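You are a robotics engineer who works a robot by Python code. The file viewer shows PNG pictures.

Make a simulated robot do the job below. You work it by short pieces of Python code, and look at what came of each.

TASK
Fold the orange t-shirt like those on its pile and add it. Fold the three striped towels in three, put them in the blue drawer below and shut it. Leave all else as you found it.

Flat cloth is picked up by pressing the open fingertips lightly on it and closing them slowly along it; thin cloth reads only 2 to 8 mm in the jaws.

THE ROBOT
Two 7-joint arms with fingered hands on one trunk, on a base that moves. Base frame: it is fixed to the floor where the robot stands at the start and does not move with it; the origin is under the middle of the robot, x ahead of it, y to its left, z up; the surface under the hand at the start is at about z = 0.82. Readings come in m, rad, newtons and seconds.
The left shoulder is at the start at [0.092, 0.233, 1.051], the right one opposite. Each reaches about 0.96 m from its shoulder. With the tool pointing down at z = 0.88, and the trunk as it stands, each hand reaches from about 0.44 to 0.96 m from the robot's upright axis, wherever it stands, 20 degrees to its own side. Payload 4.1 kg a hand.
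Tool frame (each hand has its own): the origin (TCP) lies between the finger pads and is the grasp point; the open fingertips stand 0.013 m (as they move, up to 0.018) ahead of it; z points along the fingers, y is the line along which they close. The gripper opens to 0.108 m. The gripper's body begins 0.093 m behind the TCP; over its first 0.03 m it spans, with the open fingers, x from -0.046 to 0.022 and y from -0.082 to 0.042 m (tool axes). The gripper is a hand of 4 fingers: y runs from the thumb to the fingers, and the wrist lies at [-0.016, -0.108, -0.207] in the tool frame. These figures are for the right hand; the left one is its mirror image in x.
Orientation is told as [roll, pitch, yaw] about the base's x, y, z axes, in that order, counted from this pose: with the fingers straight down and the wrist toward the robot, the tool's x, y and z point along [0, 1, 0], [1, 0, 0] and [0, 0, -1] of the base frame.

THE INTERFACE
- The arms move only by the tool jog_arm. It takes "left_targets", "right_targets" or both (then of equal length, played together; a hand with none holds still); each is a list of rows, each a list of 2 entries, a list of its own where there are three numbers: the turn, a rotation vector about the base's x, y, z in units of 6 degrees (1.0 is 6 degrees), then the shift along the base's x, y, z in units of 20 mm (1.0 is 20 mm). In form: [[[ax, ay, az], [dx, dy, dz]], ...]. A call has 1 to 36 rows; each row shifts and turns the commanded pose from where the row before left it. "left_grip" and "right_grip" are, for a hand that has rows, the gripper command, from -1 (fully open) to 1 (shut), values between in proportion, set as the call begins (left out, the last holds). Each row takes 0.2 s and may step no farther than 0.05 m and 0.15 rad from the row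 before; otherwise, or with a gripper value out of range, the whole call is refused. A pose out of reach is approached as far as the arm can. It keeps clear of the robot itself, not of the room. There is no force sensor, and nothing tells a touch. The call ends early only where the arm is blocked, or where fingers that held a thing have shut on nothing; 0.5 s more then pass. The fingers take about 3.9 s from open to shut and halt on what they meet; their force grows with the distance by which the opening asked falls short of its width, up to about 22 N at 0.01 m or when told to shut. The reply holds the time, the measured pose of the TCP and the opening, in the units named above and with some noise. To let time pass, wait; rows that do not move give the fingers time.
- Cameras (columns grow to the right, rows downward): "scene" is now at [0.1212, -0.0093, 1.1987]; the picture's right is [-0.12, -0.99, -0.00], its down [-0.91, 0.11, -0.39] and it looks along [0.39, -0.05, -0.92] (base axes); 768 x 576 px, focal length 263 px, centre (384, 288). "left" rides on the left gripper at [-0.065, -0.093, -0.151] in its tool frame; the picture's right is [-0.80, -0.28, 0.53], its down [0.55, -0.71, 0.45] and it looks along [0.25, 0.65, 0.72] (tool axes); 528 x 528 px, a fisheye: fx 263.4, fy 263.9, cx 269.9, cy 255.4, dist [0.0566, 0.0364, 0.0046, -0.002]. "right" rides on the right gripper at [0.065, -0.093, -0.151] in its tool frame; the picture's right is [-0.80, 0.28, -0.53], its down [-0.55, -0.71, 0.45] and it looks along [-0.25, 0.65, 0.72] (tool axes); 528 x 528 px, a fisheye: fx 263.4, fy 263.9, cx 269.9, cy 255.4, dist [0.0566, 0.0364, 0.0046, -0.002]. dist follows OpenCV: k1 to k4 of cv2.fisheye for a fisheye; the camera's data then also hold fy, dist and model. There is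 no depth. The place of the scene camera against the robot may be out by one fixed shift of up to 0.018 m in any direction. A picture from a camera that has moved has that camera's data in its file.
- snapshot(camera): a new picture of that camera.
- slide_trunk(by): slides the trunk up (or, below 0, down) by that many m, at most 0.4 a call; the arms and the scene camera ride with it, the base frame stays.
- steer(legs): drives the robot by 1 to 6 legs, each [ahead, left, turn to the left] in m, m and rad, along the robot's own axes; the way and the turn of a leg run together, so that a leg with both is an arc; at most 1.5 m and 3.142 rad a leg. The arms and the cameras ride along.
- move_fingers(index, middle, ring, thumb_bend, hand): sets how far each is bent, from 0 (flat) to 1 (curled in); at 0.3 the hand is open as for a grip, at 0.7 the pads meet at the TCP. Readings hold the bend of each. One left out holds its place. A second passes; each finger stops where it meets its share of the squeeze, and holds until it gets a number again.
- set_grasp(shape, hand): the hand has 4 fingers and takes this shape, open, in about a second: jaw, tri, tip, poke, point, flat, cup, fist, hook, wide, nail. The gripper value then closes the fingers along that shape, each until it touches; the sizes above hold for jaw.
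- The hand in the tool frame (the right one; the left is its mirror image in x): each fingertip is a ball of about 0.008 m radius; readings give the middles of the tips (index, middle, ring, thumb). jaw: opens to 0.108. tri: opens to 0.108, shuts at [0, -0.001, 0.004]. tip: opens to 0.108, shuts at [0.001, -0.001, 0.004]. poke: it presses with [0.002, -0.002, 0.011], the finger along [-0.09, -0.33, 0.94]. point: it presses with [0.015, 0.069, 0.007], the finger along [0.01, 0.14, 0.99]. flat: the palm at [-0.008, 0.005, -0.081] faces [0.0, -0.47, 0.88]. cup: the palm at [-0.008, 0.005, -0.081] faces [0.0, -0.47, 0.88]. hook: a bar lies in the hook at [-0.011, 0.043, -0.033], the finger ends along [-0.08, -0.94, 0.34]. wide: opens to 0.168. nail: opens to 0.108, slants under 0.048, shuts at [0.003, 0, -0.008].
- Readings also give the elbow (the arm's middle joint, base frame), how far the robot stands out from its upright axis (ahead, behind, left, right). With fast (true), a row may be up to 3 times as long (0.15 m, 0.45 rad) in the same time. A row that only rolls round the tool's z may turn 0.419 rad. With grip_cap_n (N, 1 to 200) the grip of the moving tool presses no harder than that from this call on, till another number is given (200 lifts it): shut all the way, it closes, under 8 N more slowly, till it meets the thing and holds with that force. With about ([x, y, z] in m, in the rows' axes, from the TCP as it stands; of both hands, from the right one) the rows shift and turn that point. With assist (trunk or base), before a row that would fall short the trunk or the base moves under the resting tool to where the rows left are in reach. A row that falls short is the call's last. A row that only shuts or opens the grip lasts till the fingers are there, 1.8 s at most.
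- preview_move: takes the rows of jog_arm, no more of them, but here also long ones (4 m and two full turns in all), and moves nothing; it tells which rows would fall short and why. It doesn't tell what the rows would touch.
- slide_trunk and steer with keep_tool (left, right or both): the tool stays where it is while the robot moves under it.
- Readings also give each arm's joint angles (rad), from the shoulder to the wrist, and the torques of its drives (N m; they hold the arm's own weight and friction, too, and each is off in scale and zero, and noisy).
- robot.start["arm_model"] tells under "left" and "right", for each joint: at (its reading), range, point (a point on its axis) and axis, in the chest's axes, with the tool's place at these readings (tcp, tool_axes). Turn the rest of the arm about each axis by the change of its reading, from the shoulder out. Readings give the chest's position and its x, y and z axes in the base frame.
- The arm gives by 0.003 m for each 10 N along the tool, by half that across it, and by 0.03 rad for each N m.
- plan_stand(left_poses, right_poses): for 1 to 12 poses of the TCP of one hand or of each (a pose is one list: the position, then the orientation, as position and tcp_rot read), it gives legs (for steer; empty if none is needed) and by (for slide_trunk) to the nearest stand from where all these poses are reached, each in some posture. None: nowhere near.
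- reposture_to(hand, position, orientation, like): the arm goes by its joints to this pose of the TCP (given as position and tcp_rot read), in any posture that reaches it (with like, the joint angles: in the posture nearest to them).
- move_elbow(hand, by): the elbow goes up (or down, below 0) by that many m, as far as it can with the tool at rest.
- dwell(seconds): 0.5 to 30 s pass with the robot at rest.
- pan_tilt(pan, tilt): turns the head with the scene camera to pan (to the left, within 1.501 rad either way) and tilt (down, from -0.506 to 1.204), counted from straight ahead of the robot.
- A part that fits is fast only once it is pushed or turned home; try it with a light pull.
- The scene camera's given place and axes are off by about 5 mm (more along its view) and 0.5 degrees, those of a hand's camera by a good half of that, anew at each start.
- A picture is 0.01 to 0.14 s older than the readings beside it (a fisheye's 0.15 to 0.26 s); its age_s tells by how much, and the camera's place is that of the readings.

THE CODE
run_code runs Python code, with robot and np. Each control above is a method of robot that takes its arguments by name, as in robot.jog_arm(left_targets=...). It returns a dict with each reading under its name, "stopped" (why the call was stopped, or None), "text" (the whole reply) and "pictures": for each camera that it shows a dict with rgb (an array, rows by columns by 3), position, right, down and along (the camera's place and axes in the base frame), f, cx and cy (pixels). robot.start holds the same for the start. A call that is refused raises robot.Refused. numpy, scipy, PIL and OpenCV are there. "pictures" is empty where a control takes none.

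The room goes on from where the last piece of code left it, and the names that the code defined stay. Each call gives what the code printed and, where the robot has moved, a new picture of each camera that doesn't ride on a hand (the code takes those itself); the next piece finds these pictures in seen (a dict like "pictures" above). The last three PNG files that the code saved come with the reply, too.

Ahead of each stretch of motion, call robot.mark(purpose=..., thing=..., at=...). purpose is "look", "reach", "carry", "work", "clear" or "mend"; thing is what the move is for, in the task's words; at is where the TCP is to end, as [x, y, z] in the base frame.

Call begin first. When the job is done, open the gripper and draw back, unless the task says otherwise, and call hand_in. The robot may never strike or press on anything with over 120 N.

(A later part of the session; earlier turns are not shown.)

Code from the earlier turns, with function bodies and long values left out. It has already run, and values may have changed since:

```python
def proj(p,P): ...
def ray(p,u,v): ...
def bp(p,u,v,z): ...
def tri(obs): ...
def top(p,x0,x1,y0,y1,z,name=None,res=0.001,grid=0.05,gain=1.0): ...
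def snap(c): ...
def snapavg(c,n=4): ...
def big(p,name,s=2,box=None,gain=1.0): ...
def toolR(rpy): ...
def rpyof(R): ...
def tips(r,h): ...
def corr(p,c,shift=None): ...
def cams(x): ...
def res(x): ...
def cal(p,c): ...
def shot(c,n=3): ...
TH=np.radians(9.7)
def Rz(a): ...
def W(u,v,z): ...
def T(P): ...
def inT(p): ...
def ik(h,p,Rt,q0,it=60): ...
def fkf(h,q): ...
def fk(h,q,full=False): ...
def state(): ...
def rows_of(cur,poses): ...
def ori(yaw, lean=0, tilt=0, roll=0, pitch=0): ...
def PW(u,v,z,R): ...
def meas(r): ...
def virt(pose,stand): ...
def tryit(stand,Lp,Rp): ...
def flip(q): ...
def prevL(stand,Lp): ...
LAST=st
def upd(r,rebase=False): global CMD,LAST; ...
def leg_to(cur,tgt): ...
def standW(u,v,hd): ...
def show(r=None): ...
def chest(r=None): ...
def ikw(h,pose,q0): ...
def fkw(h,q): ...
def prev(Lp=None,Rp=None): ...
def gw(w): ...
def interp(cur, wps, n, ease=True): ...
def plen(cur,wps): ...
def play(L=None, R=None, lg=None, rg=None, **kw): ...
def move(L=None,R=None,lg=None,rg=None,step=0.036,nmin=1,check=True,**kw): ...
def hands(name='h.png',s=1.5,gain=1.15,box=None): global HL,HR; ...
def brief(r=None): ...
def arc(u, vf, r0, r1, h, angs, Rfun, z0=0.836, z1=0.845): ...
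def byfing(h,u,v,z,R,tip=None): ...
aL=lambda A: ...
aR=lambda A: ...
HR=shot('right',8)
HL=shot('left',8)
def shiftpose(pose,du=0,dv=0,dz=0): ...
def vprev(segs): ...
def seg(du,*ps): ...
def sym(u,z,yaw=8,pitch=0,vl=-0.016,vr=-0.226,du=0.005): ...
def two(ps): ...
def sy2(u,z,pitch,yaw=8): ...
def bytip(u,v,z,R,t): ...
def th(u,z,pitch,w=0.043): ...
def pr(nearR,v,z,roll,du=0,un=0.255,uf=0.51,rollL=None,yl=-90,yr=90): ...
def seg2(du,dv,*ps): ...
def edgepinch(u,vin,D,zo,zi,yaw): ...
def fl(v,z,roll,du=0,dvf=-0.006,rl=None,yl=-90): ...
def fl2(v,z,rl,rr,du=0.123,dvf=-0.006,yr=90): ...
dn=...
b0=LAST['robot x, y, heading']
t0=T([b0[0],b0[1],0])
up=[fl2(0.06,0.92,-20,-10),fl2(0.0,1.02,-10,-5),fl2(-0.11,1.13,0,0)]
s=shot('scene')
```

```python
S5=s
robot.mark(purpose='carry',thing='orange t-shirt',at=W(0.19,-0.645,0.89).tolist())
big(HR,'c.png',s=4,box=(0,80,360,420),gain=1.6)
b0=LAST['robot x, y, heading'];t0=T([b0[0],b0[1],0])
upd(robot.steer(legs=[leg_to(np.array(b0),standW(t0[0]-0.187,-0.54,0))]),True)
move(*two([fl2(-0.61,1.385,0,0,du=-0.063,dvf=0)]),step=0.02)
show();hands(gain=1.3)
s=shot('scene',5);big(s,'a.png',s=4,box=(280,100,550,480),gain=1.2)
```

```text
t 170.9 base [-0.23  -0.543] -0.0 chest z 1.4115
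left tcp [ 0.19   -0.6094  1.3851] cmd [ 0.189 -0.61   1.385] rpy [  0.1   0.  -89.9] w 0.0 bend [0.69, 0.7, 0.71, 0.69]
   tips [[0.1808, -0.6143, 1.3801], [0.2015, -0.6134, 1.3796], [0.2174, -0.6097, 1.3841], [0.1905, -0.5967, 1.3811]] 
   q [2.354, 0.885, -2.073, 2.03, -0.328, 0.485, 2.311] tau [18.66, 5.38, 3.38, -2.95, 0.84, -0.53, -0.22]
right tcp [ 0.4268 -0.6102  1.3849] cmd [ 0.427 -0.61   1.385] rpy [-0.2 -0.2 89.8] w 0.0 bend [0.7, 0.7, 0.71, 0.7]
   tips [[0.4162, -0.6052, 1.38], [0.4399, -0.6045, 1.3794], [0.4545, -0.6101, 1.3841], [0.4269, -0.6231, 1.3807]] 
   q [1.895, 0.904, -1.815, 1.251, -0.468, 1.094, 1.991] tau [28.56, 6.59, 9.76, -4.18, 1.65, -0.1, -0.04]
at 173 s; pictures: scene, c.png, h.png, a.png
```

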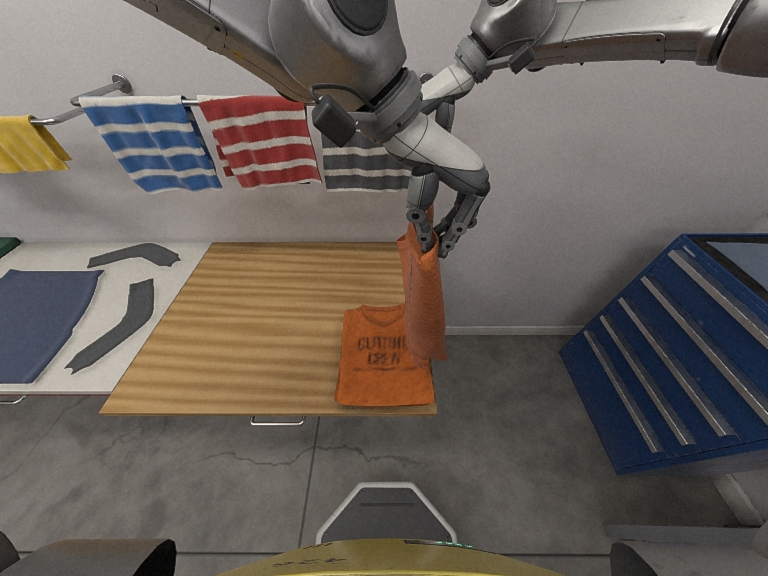

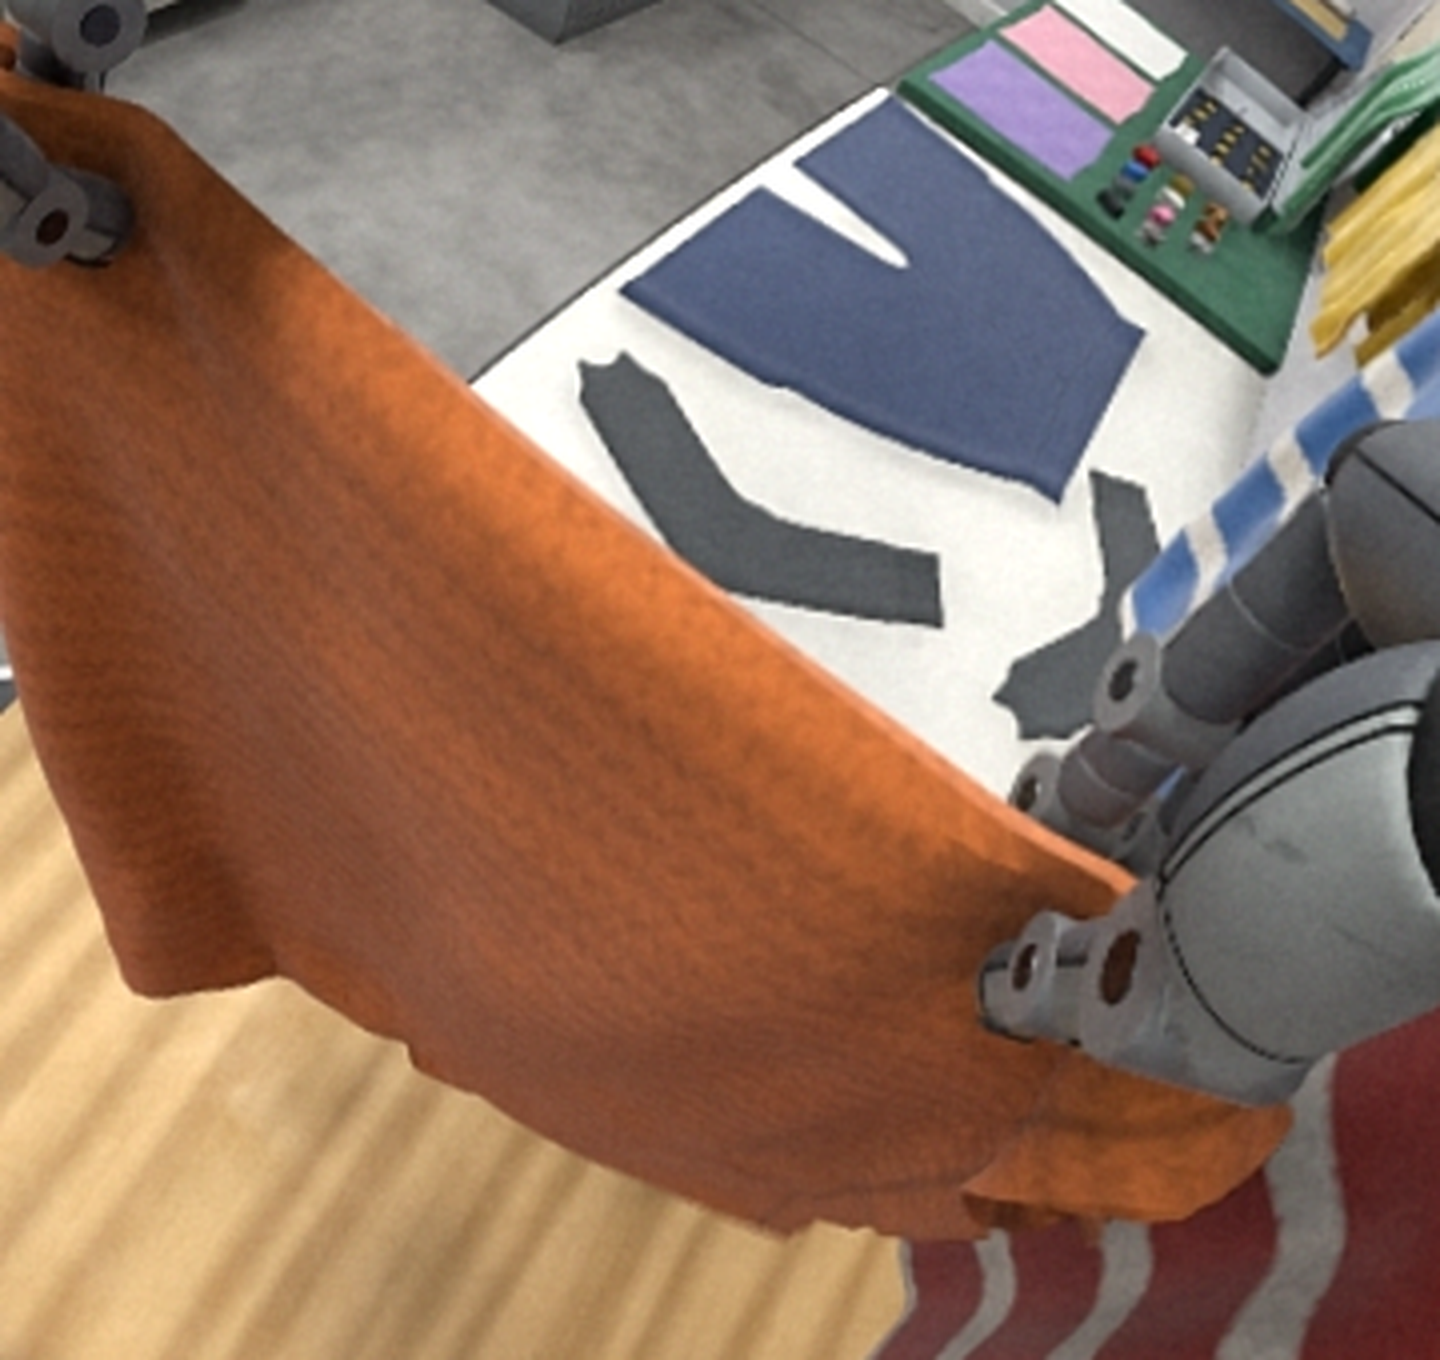

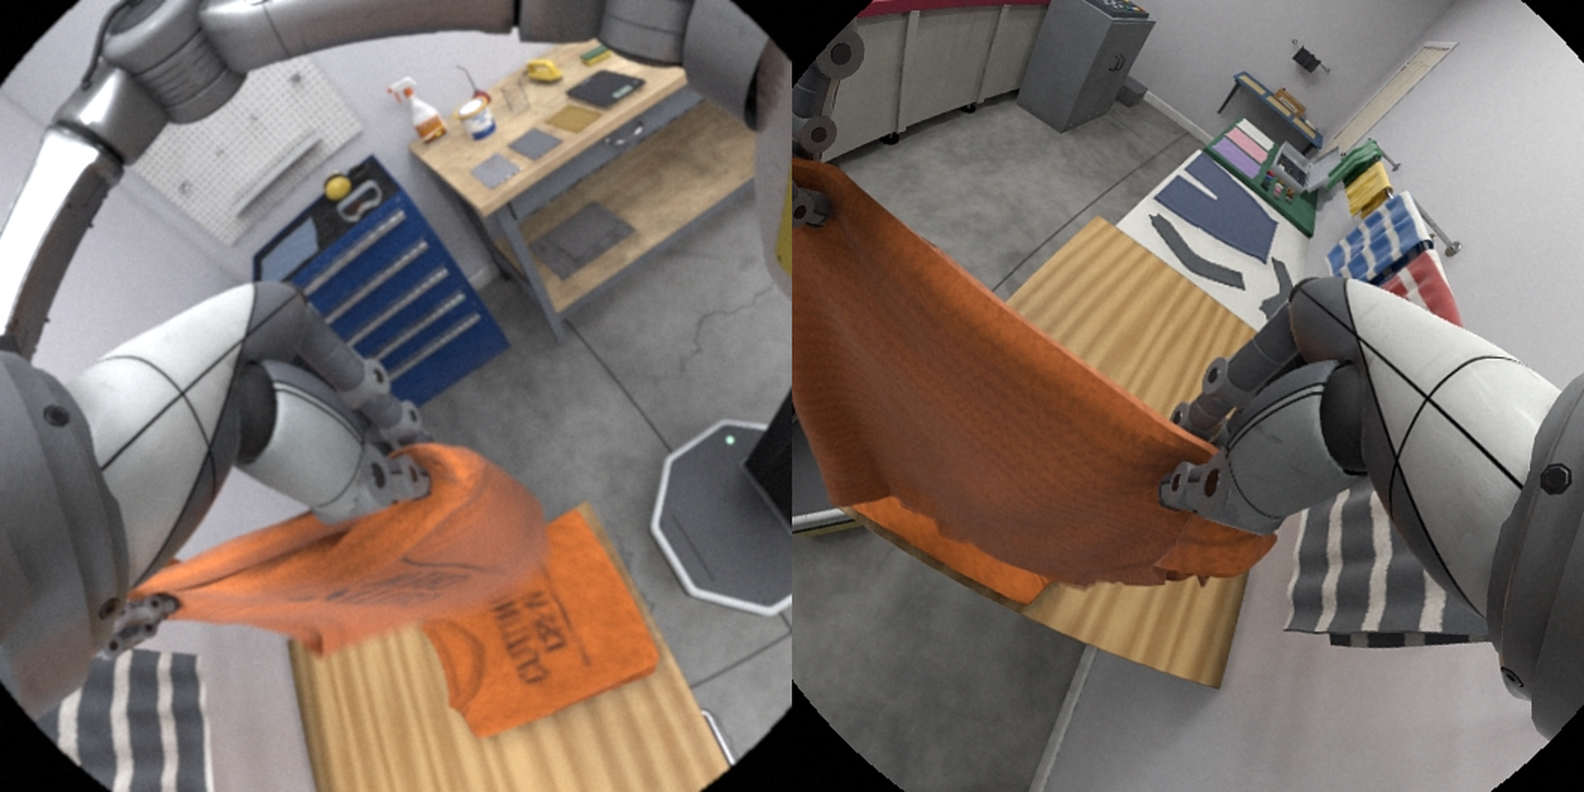

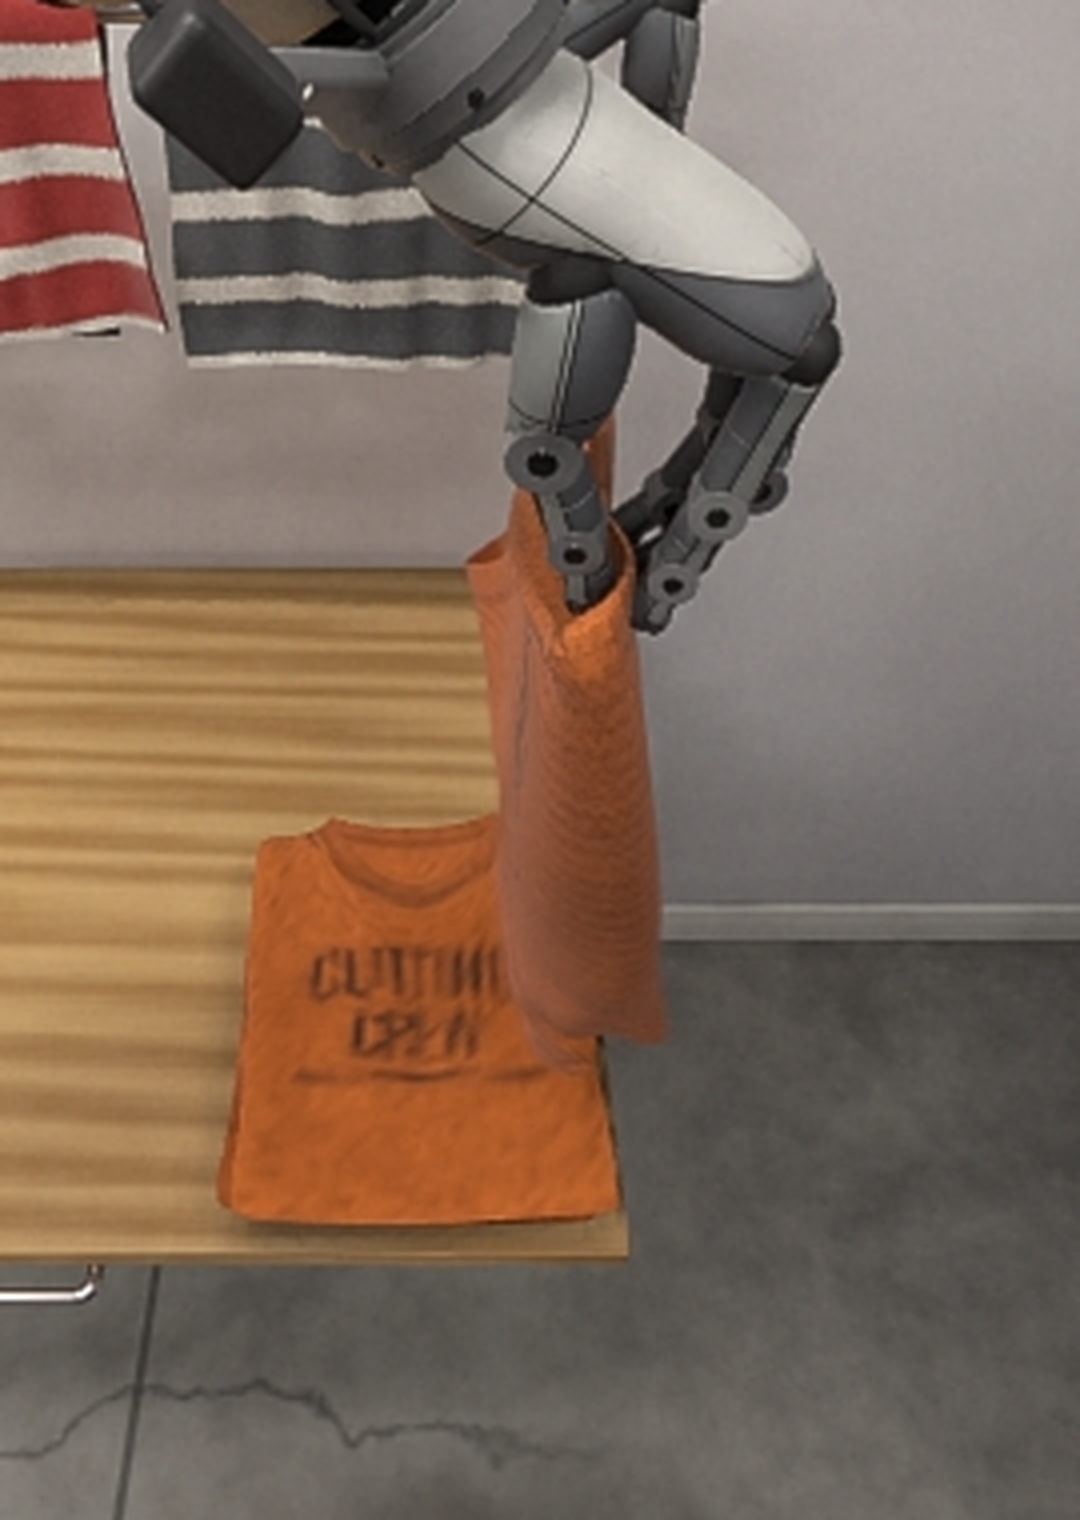

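```python
S6=s
hands(gain=1.3);s=shot('scene',5)
a,b,c=inT(s),inT(HL),inT(HR)
print('sleeve',tri([(a,422.5,367.5),(c,99,355)]),'corner',tri([(a,446,360),(c,30,337)]))
top(a,0.1,0.6,-0.75,-0.25,0.856,'t2.png',res=0.0007,gain=1.2,grid=0.02)
big(HR,'c.png',s=5,box=(0,220,300,440),gain=1.6)
F=lambda v,z,r=0: fl2(v,z,r,r,du=-0.063,dvf=0)
lay=[F(-0.59,1.335,-3),F(-0.47,1.22,-6),F(-0.375,1.11,-6)]
over=[F(-0.43,1.105,8),F(-0.52,1.065,28),F(-0.60,0.99,45),F(-0.635,0.93,58),F(-0.645,0.895,62),F(-0.69,0.90,62)]
print(prev(*two(lay+over)))
```

```text
sleeve (array([ 0.2964, -0.6452,  0.7962]), [[-5.5, -2.4], [-6.4, 4.4]]) corner (array([ 0.2072, -0.6865,  1.0192]), [[-0.2, -0.0], [-0.3, 0.2]])
left hand would fall short: row 7, 8, 9 (row 7: the arm would meet the other arm; short by 0.025 m and 0.087 rad; the last pose is in reach with the trunk moved by -0.1 m; with assist the robot looks for a place from which the rows are in reach)
right hand would fall short: row 7, 8, 9 (row 7: the arm is stretched; short by 0.033 m and 0.105 rad; the last pose is in reach with the trunk moved by -0.25 m; with assist the robot looks for a place from which the rows are in reach)
at 173 s; pictures: scene, h.png, t2.png, c.png
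```

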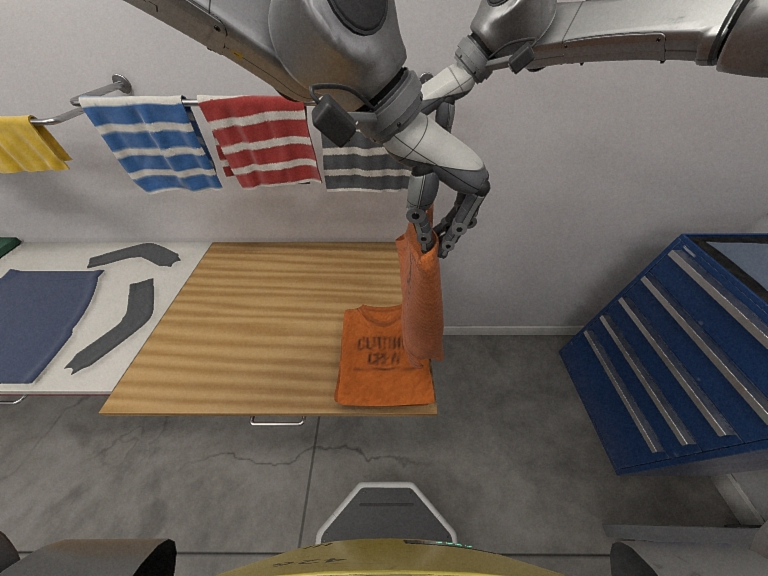

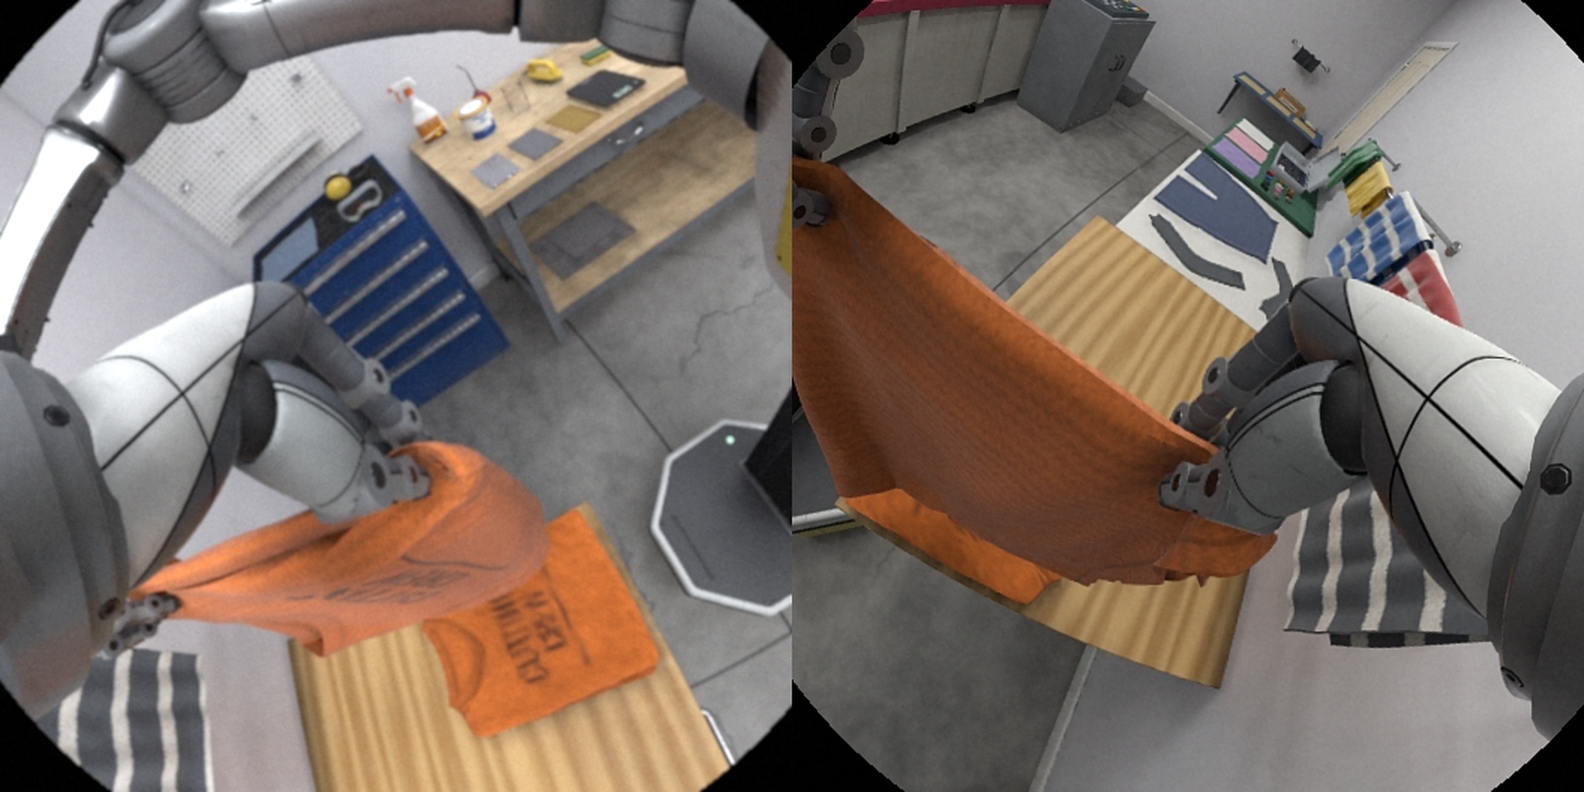

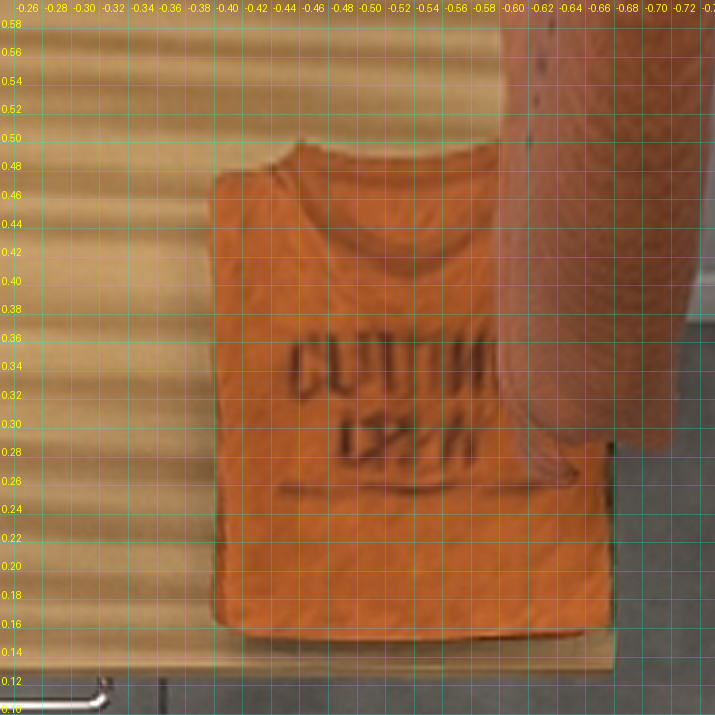

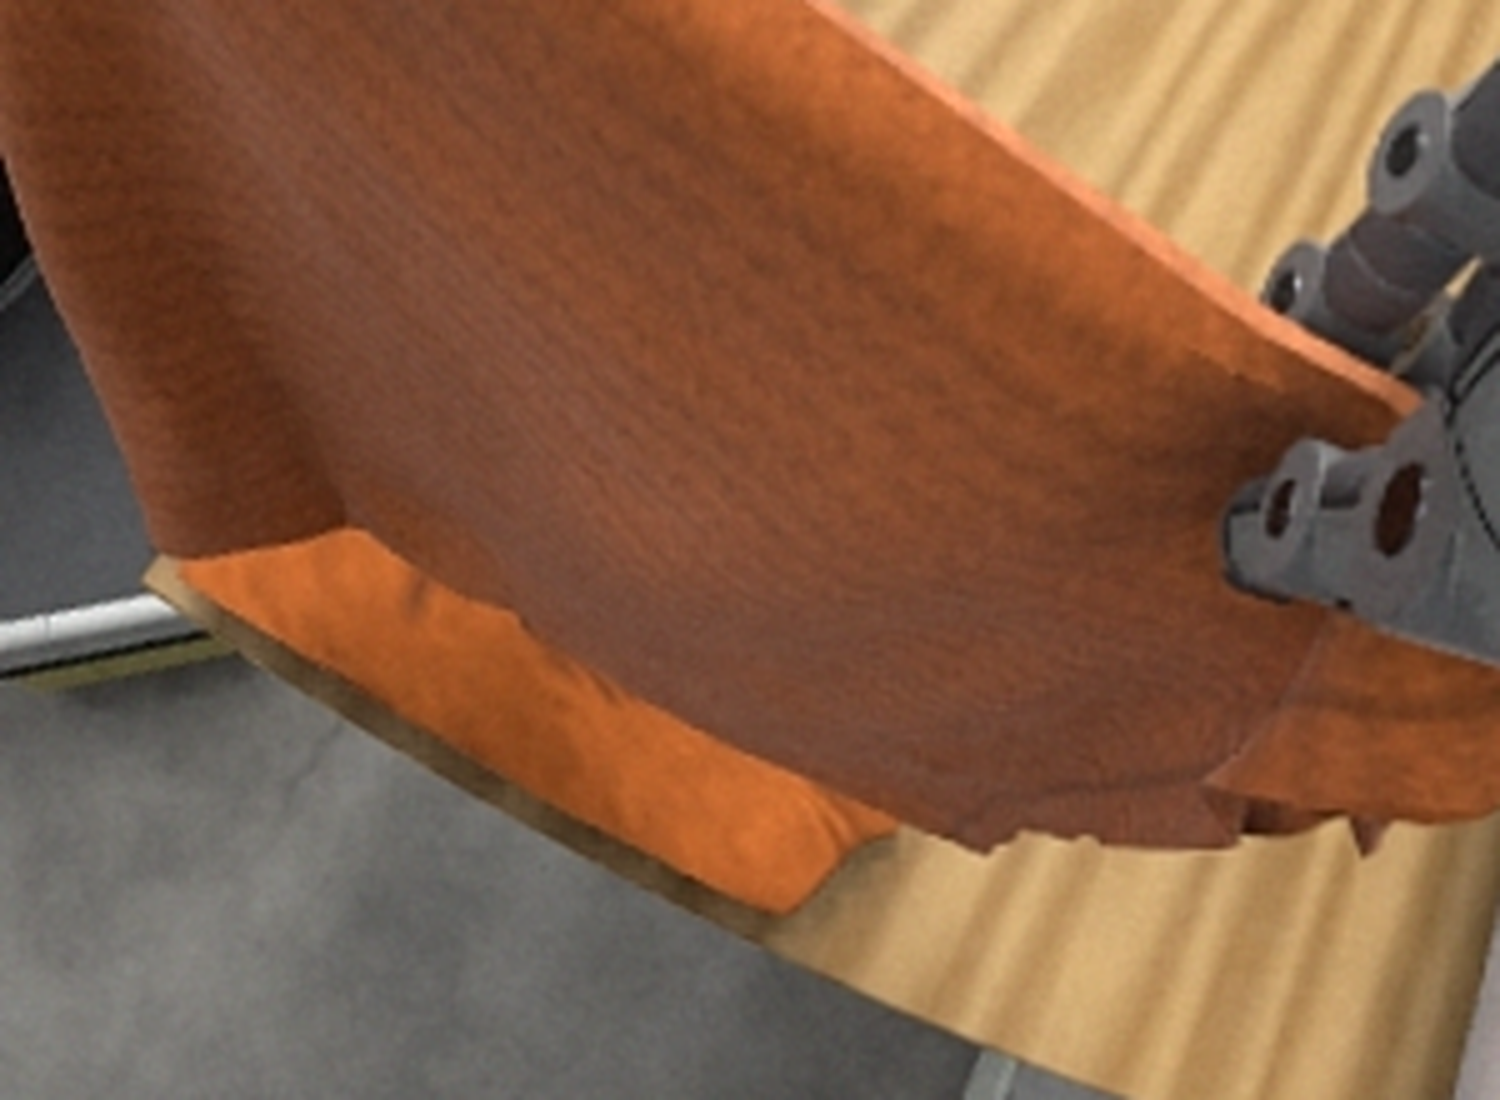

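```python
move(*two([F(-0.595,1.34,-3),F(-0.47,1.225,-6),F(-0.385,1.135,-6)]),step=0.024)
hands(gain=1.3);s=shot('scene',5);big(s,'a.png',s=5,box=(270,220,480,440),gain=1.2)
top(inT(s),0.1,0.6,-0.75,-0.25,0.865,'t2.png',res=0.0007,gain=1.2,grid=0.02)
```

```text
at 178 s; pictures: scene, h.png, a.png, t2.png
```

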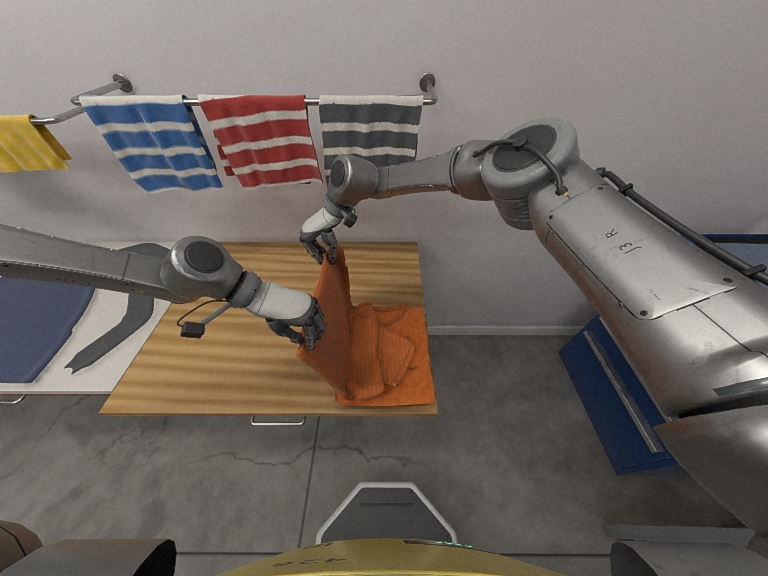

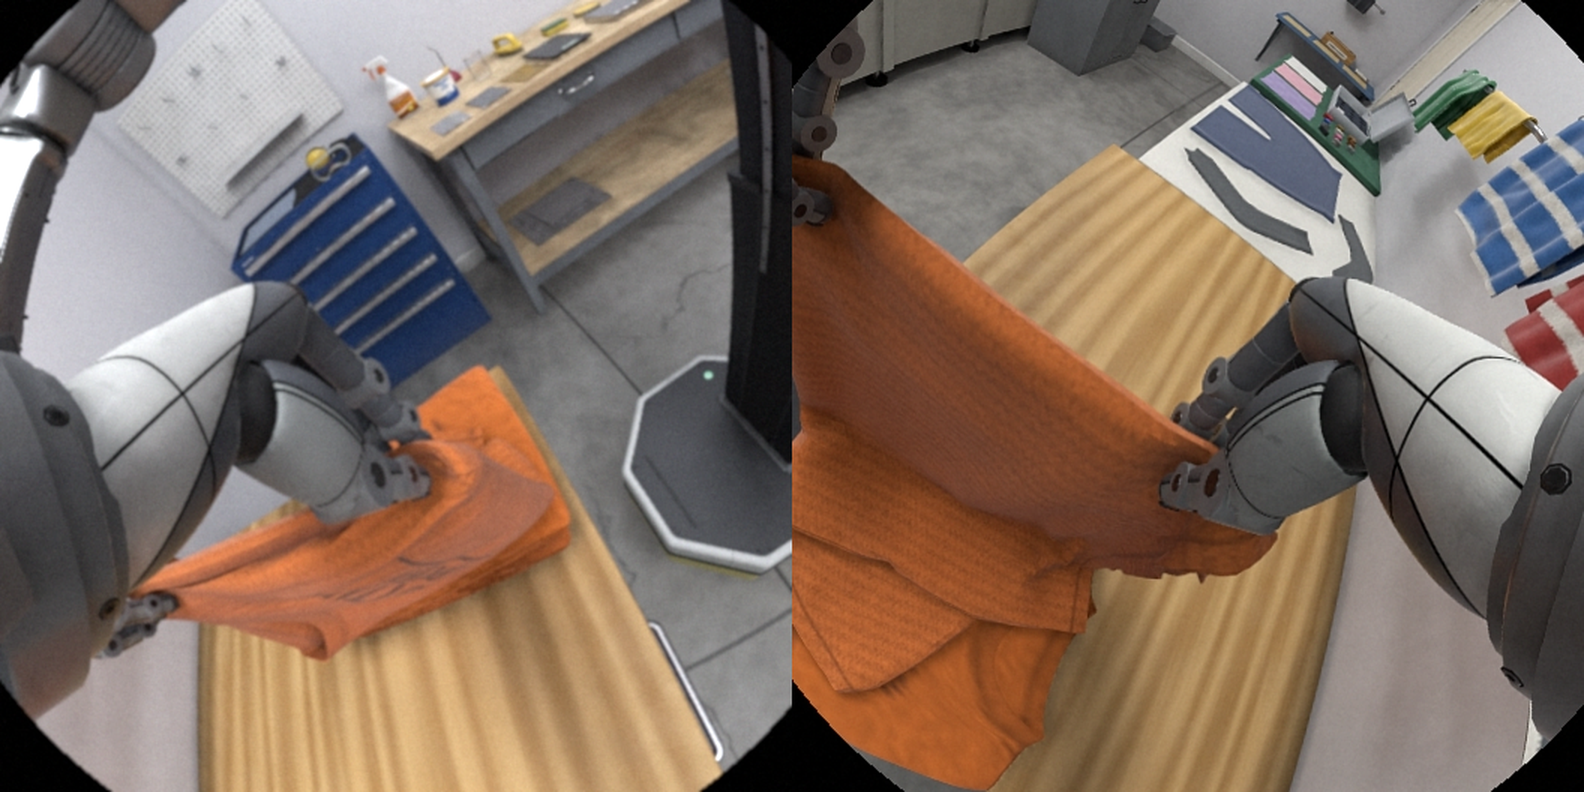

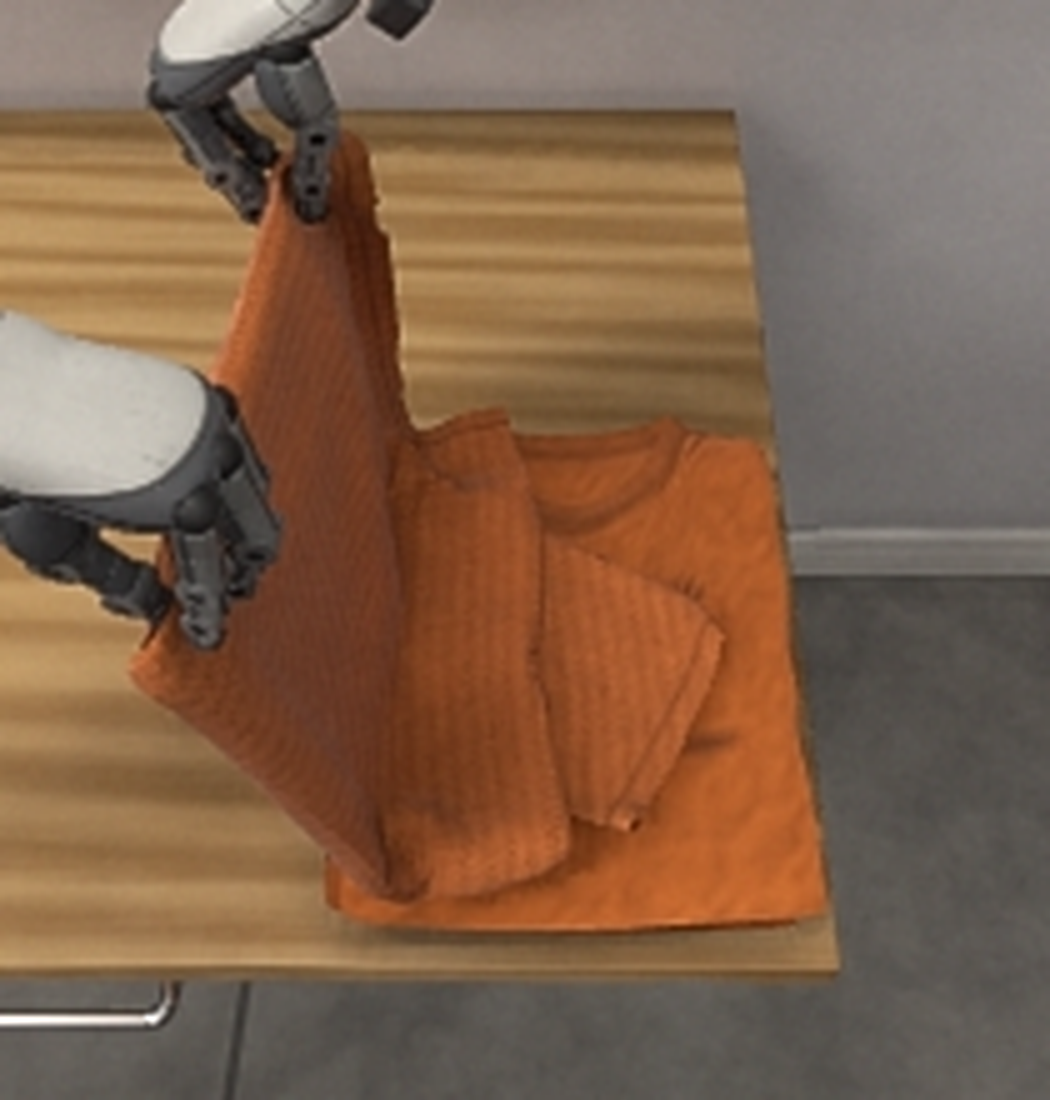

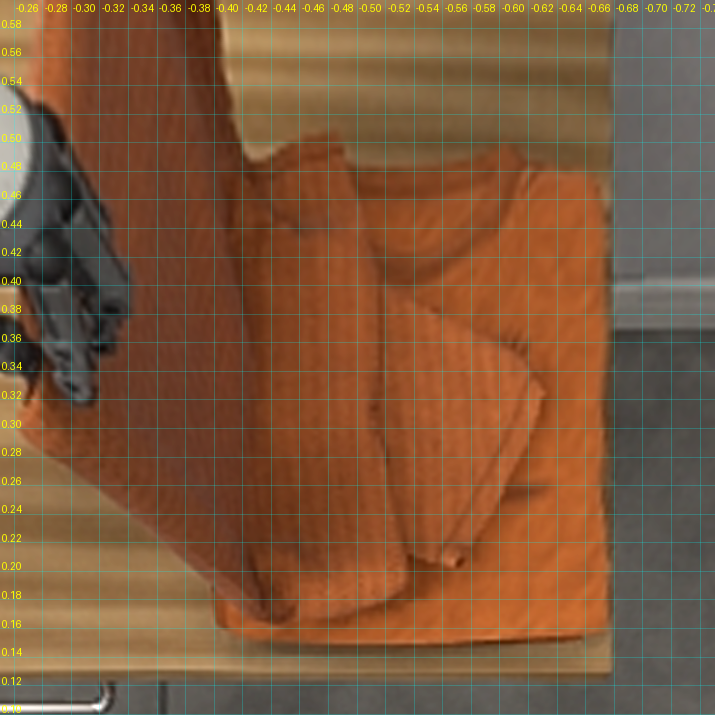

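```python
upd(robot.slide_trunk(by=-0.2,keep_tool='both'),True);show()
for rmax in(62,55,48):
    k=rmax/62
    over=[F(-0.385,1.113,-3),F(-0.44,1.102,10*k),F(-0.53,1.062,28*k),F(-0.60,0.995,45*k),F(-0.635,0.935,58*k),F(-0.645,0.895,62*k)]
    o=prev(*two(over+[F(-0.70,0.90,62*k)]));print(rmax,o)
    if 'every row' in o: break
```

```text
t 182.0 base [-0.23  -0.543] -0.0 chest z 1.2109
left tcp [ 0.1892 -0.3829  1.135 ] cmd [ 0.1892 -0.3829  1.135 ] rpy [  0.  -6. -90.] w 0.0 bend [0.69, 0.7, 0.71, 0.69]
   tips [[0.1799, -0.3883, 1.1305], [0.2006, -0.3874, 1.1299], [0.2166, -0.3833, 1.1339], [0.1897, -0.3706, 1.1297]] 
   q [2.056, 1.531, -2.084, 2.185, -0.553, 0.731, 1.995] tau [14.63, -5.16, 4.4, -0.05, 0.98, -0.47, -0.21]
right tcp [ 0.4273 -0.3837  1.1354] cmd [ 0.4273 -0.3837  1.1354] rpy [-0.1  5.8 89.9] w 0.0 bend [0.7, 0.7, 0.71, 0.7]
   tips [[0.4187, -0.3799, 1.1298], [0.44, -0.3799, 1.1294], [0.455, -0.3836, 1.1345], [0.4273, -0.3969, 1.1326]] 
   q [1.955, 0.351, -1.89, 0.873, -0.422, 1.045, 2.162] tau [29.05, 11.06, 7.19, -5.11, 1.54, -0.37, -0.03]
62 left hand would fall short: row 6, 7 (row 6: the arm would meet the robot's body; short by 0.019 m and 0.035 rad; another posture of the arm reaches the last pose; with assist the robot looks for a place from which the rows are in reach)
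55 left hand would fall short: row 7 (row 7: the arm would meet the robot's body; short by 0.028 m and 0.0 rad; another posture of the arm reaches the last pose; with assist the robot looks for a place from which the rows are in reach)
48 every row is in reach
at 182 s; pictures: scene
```

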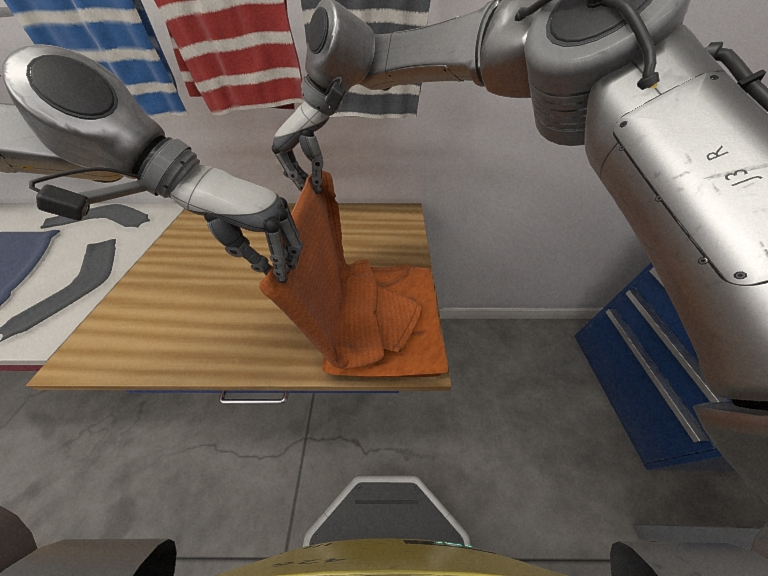

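```python
G=lambda v,z,f,du=-0.063,dvf=0: fl2(v,z,48*f,60*f,du=du,dvf=dvf)
move(*two([G(-0.39,1.113,-0.03),G(-0.44,1.102,0.16),G(-0.53,1.062,0.45),G(-0.595,0.995,0.75),G(-0.628,0.935,0.95)]),step=0.03)
hands(gain=1.3);s=shot('scene',5);big(s,'a.png',s=5,box=(290,220,500,420),gain=1.2)
top(inT(s),0.1,0.6,-0.75,-0.25,0.87,'t2.png',res=0.0007,gain=1.2,grid=0.02)
```

```text
at 187 s; pictures: scene, h.png, a.png, t2.png
```

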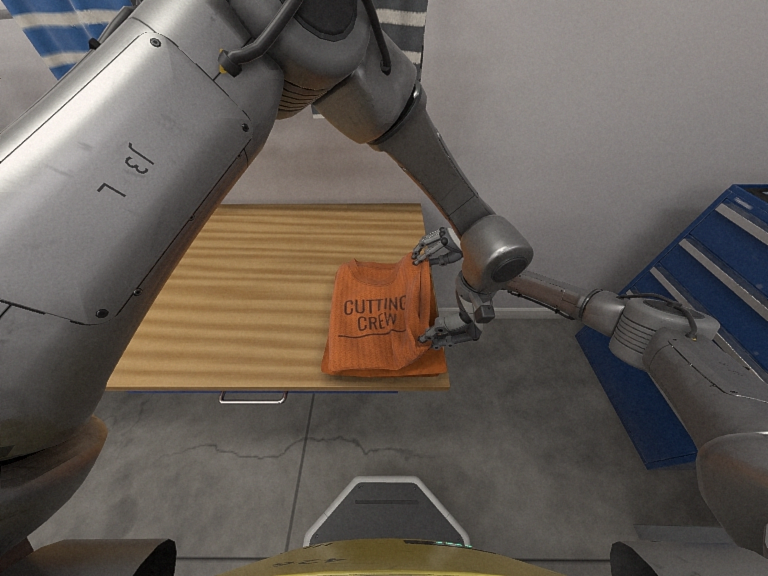

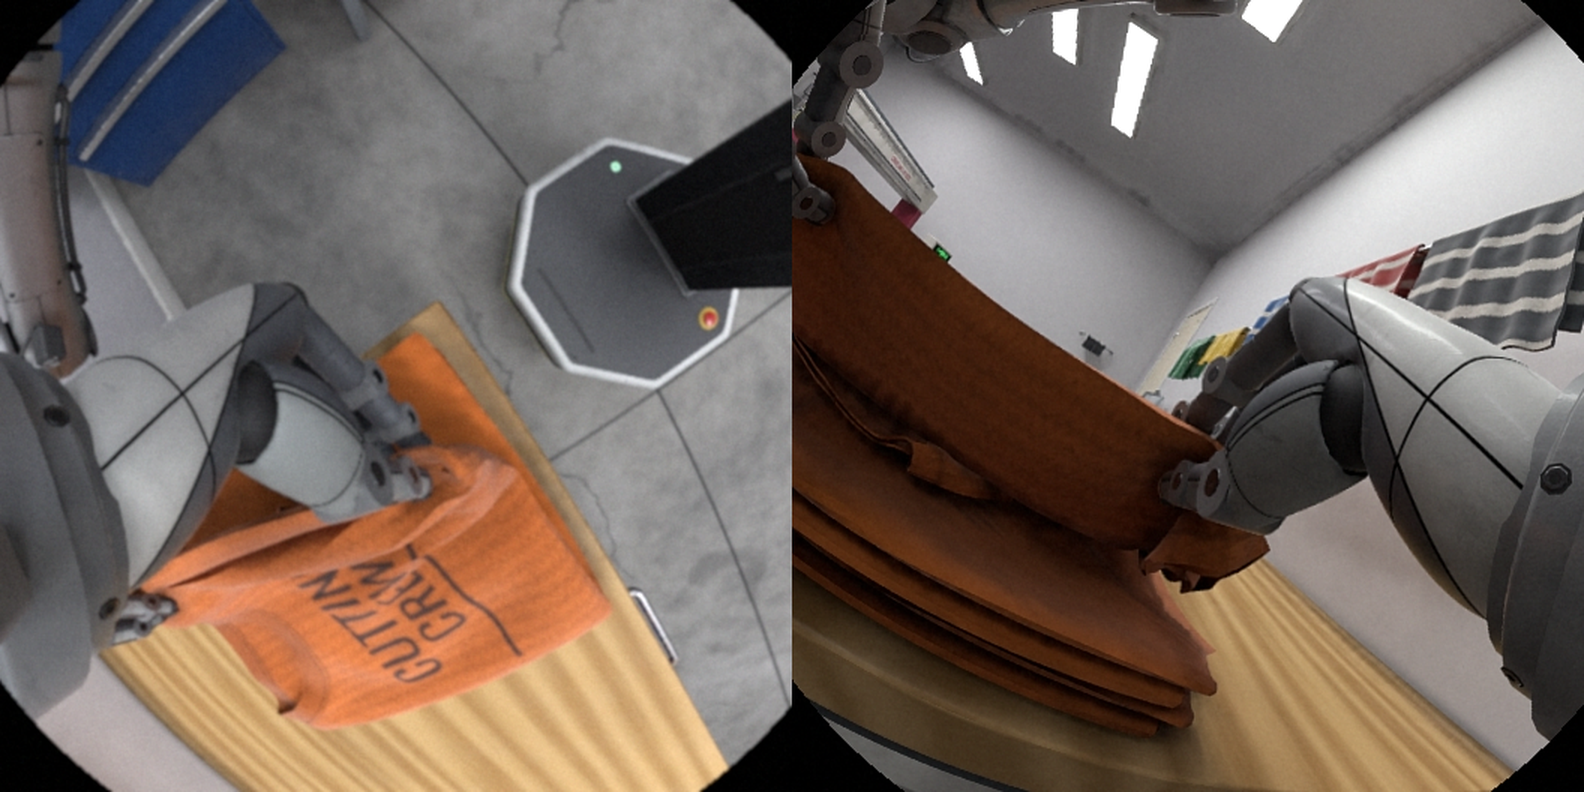

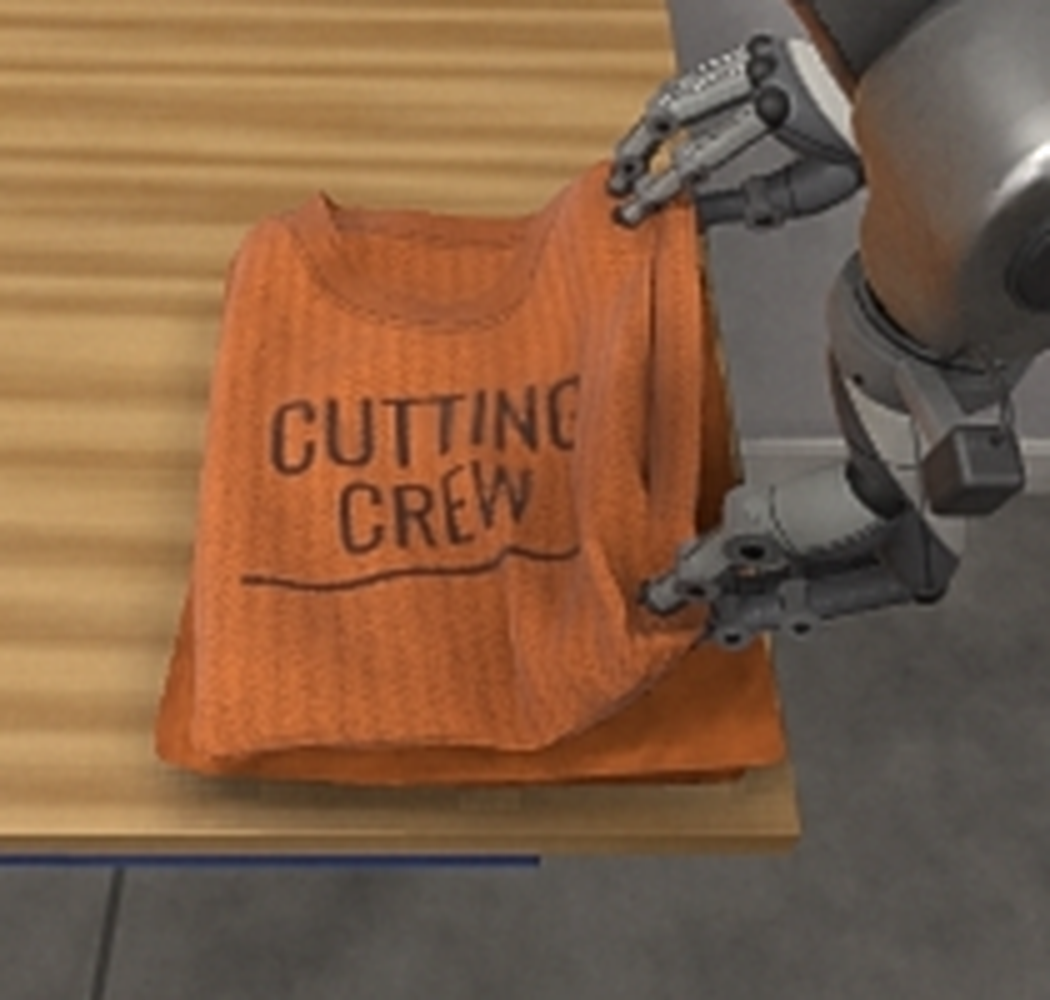

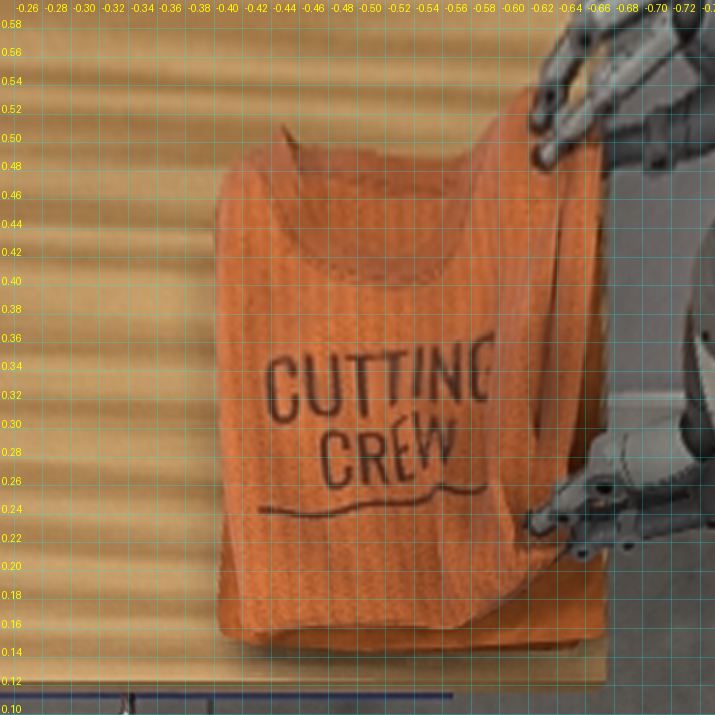

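```python
show()
S=shot('scene',3); big(S,'s.png',1.6)
hands()
```

```text
t 186.9 base [-0.23  -0.543] -0.0 chest z 1.2116
left tcp [ 0.1899 -0.6287  0.9351] cmd [ 0.189 -0.628  0.935] rpy [ -0.2  45.5 -90.1] w 0.0 bend [0.7, 0.71, 0.71, 0.69]
   tips [[0.1816, -0.6277, 0.9288], [0.1989, -0.6272, 0.9287], [0.2173, -0.6281, 0.9341], [0.1898, -0.6169, 0.9416]] 
   q [2.152, 0.113, -2.154, 1.548, -0.819, 0.859, 2.889] tau [21.62, 16.02, 2.56, -2.01, 0.57, 0.28, -0.29]
right tcp [ 0.4279 -0.6285  0.9343] cmd [ 0.427 -0.628  0.935] rpy [ -0.1 -56.8  90.4] w 0.0 bend [0.68, 0.68, 0.71, 0.69]
   tips [[0.4179, -0.6204, 0.936], [0.4414, -0.6188, 0.9355], [0.4556, -0.6275, 0.934], [0.4279, -0.6318, 0.9218]] 
   q [0.859, 0.728, -1.175, 1.08, -0.049, 1.14, 1.084] tau [25.11, 10.2, 9.08, 4.09, 0.91, 0.79, -0.01]
at 187 s; pictures: s.png, h.png
```

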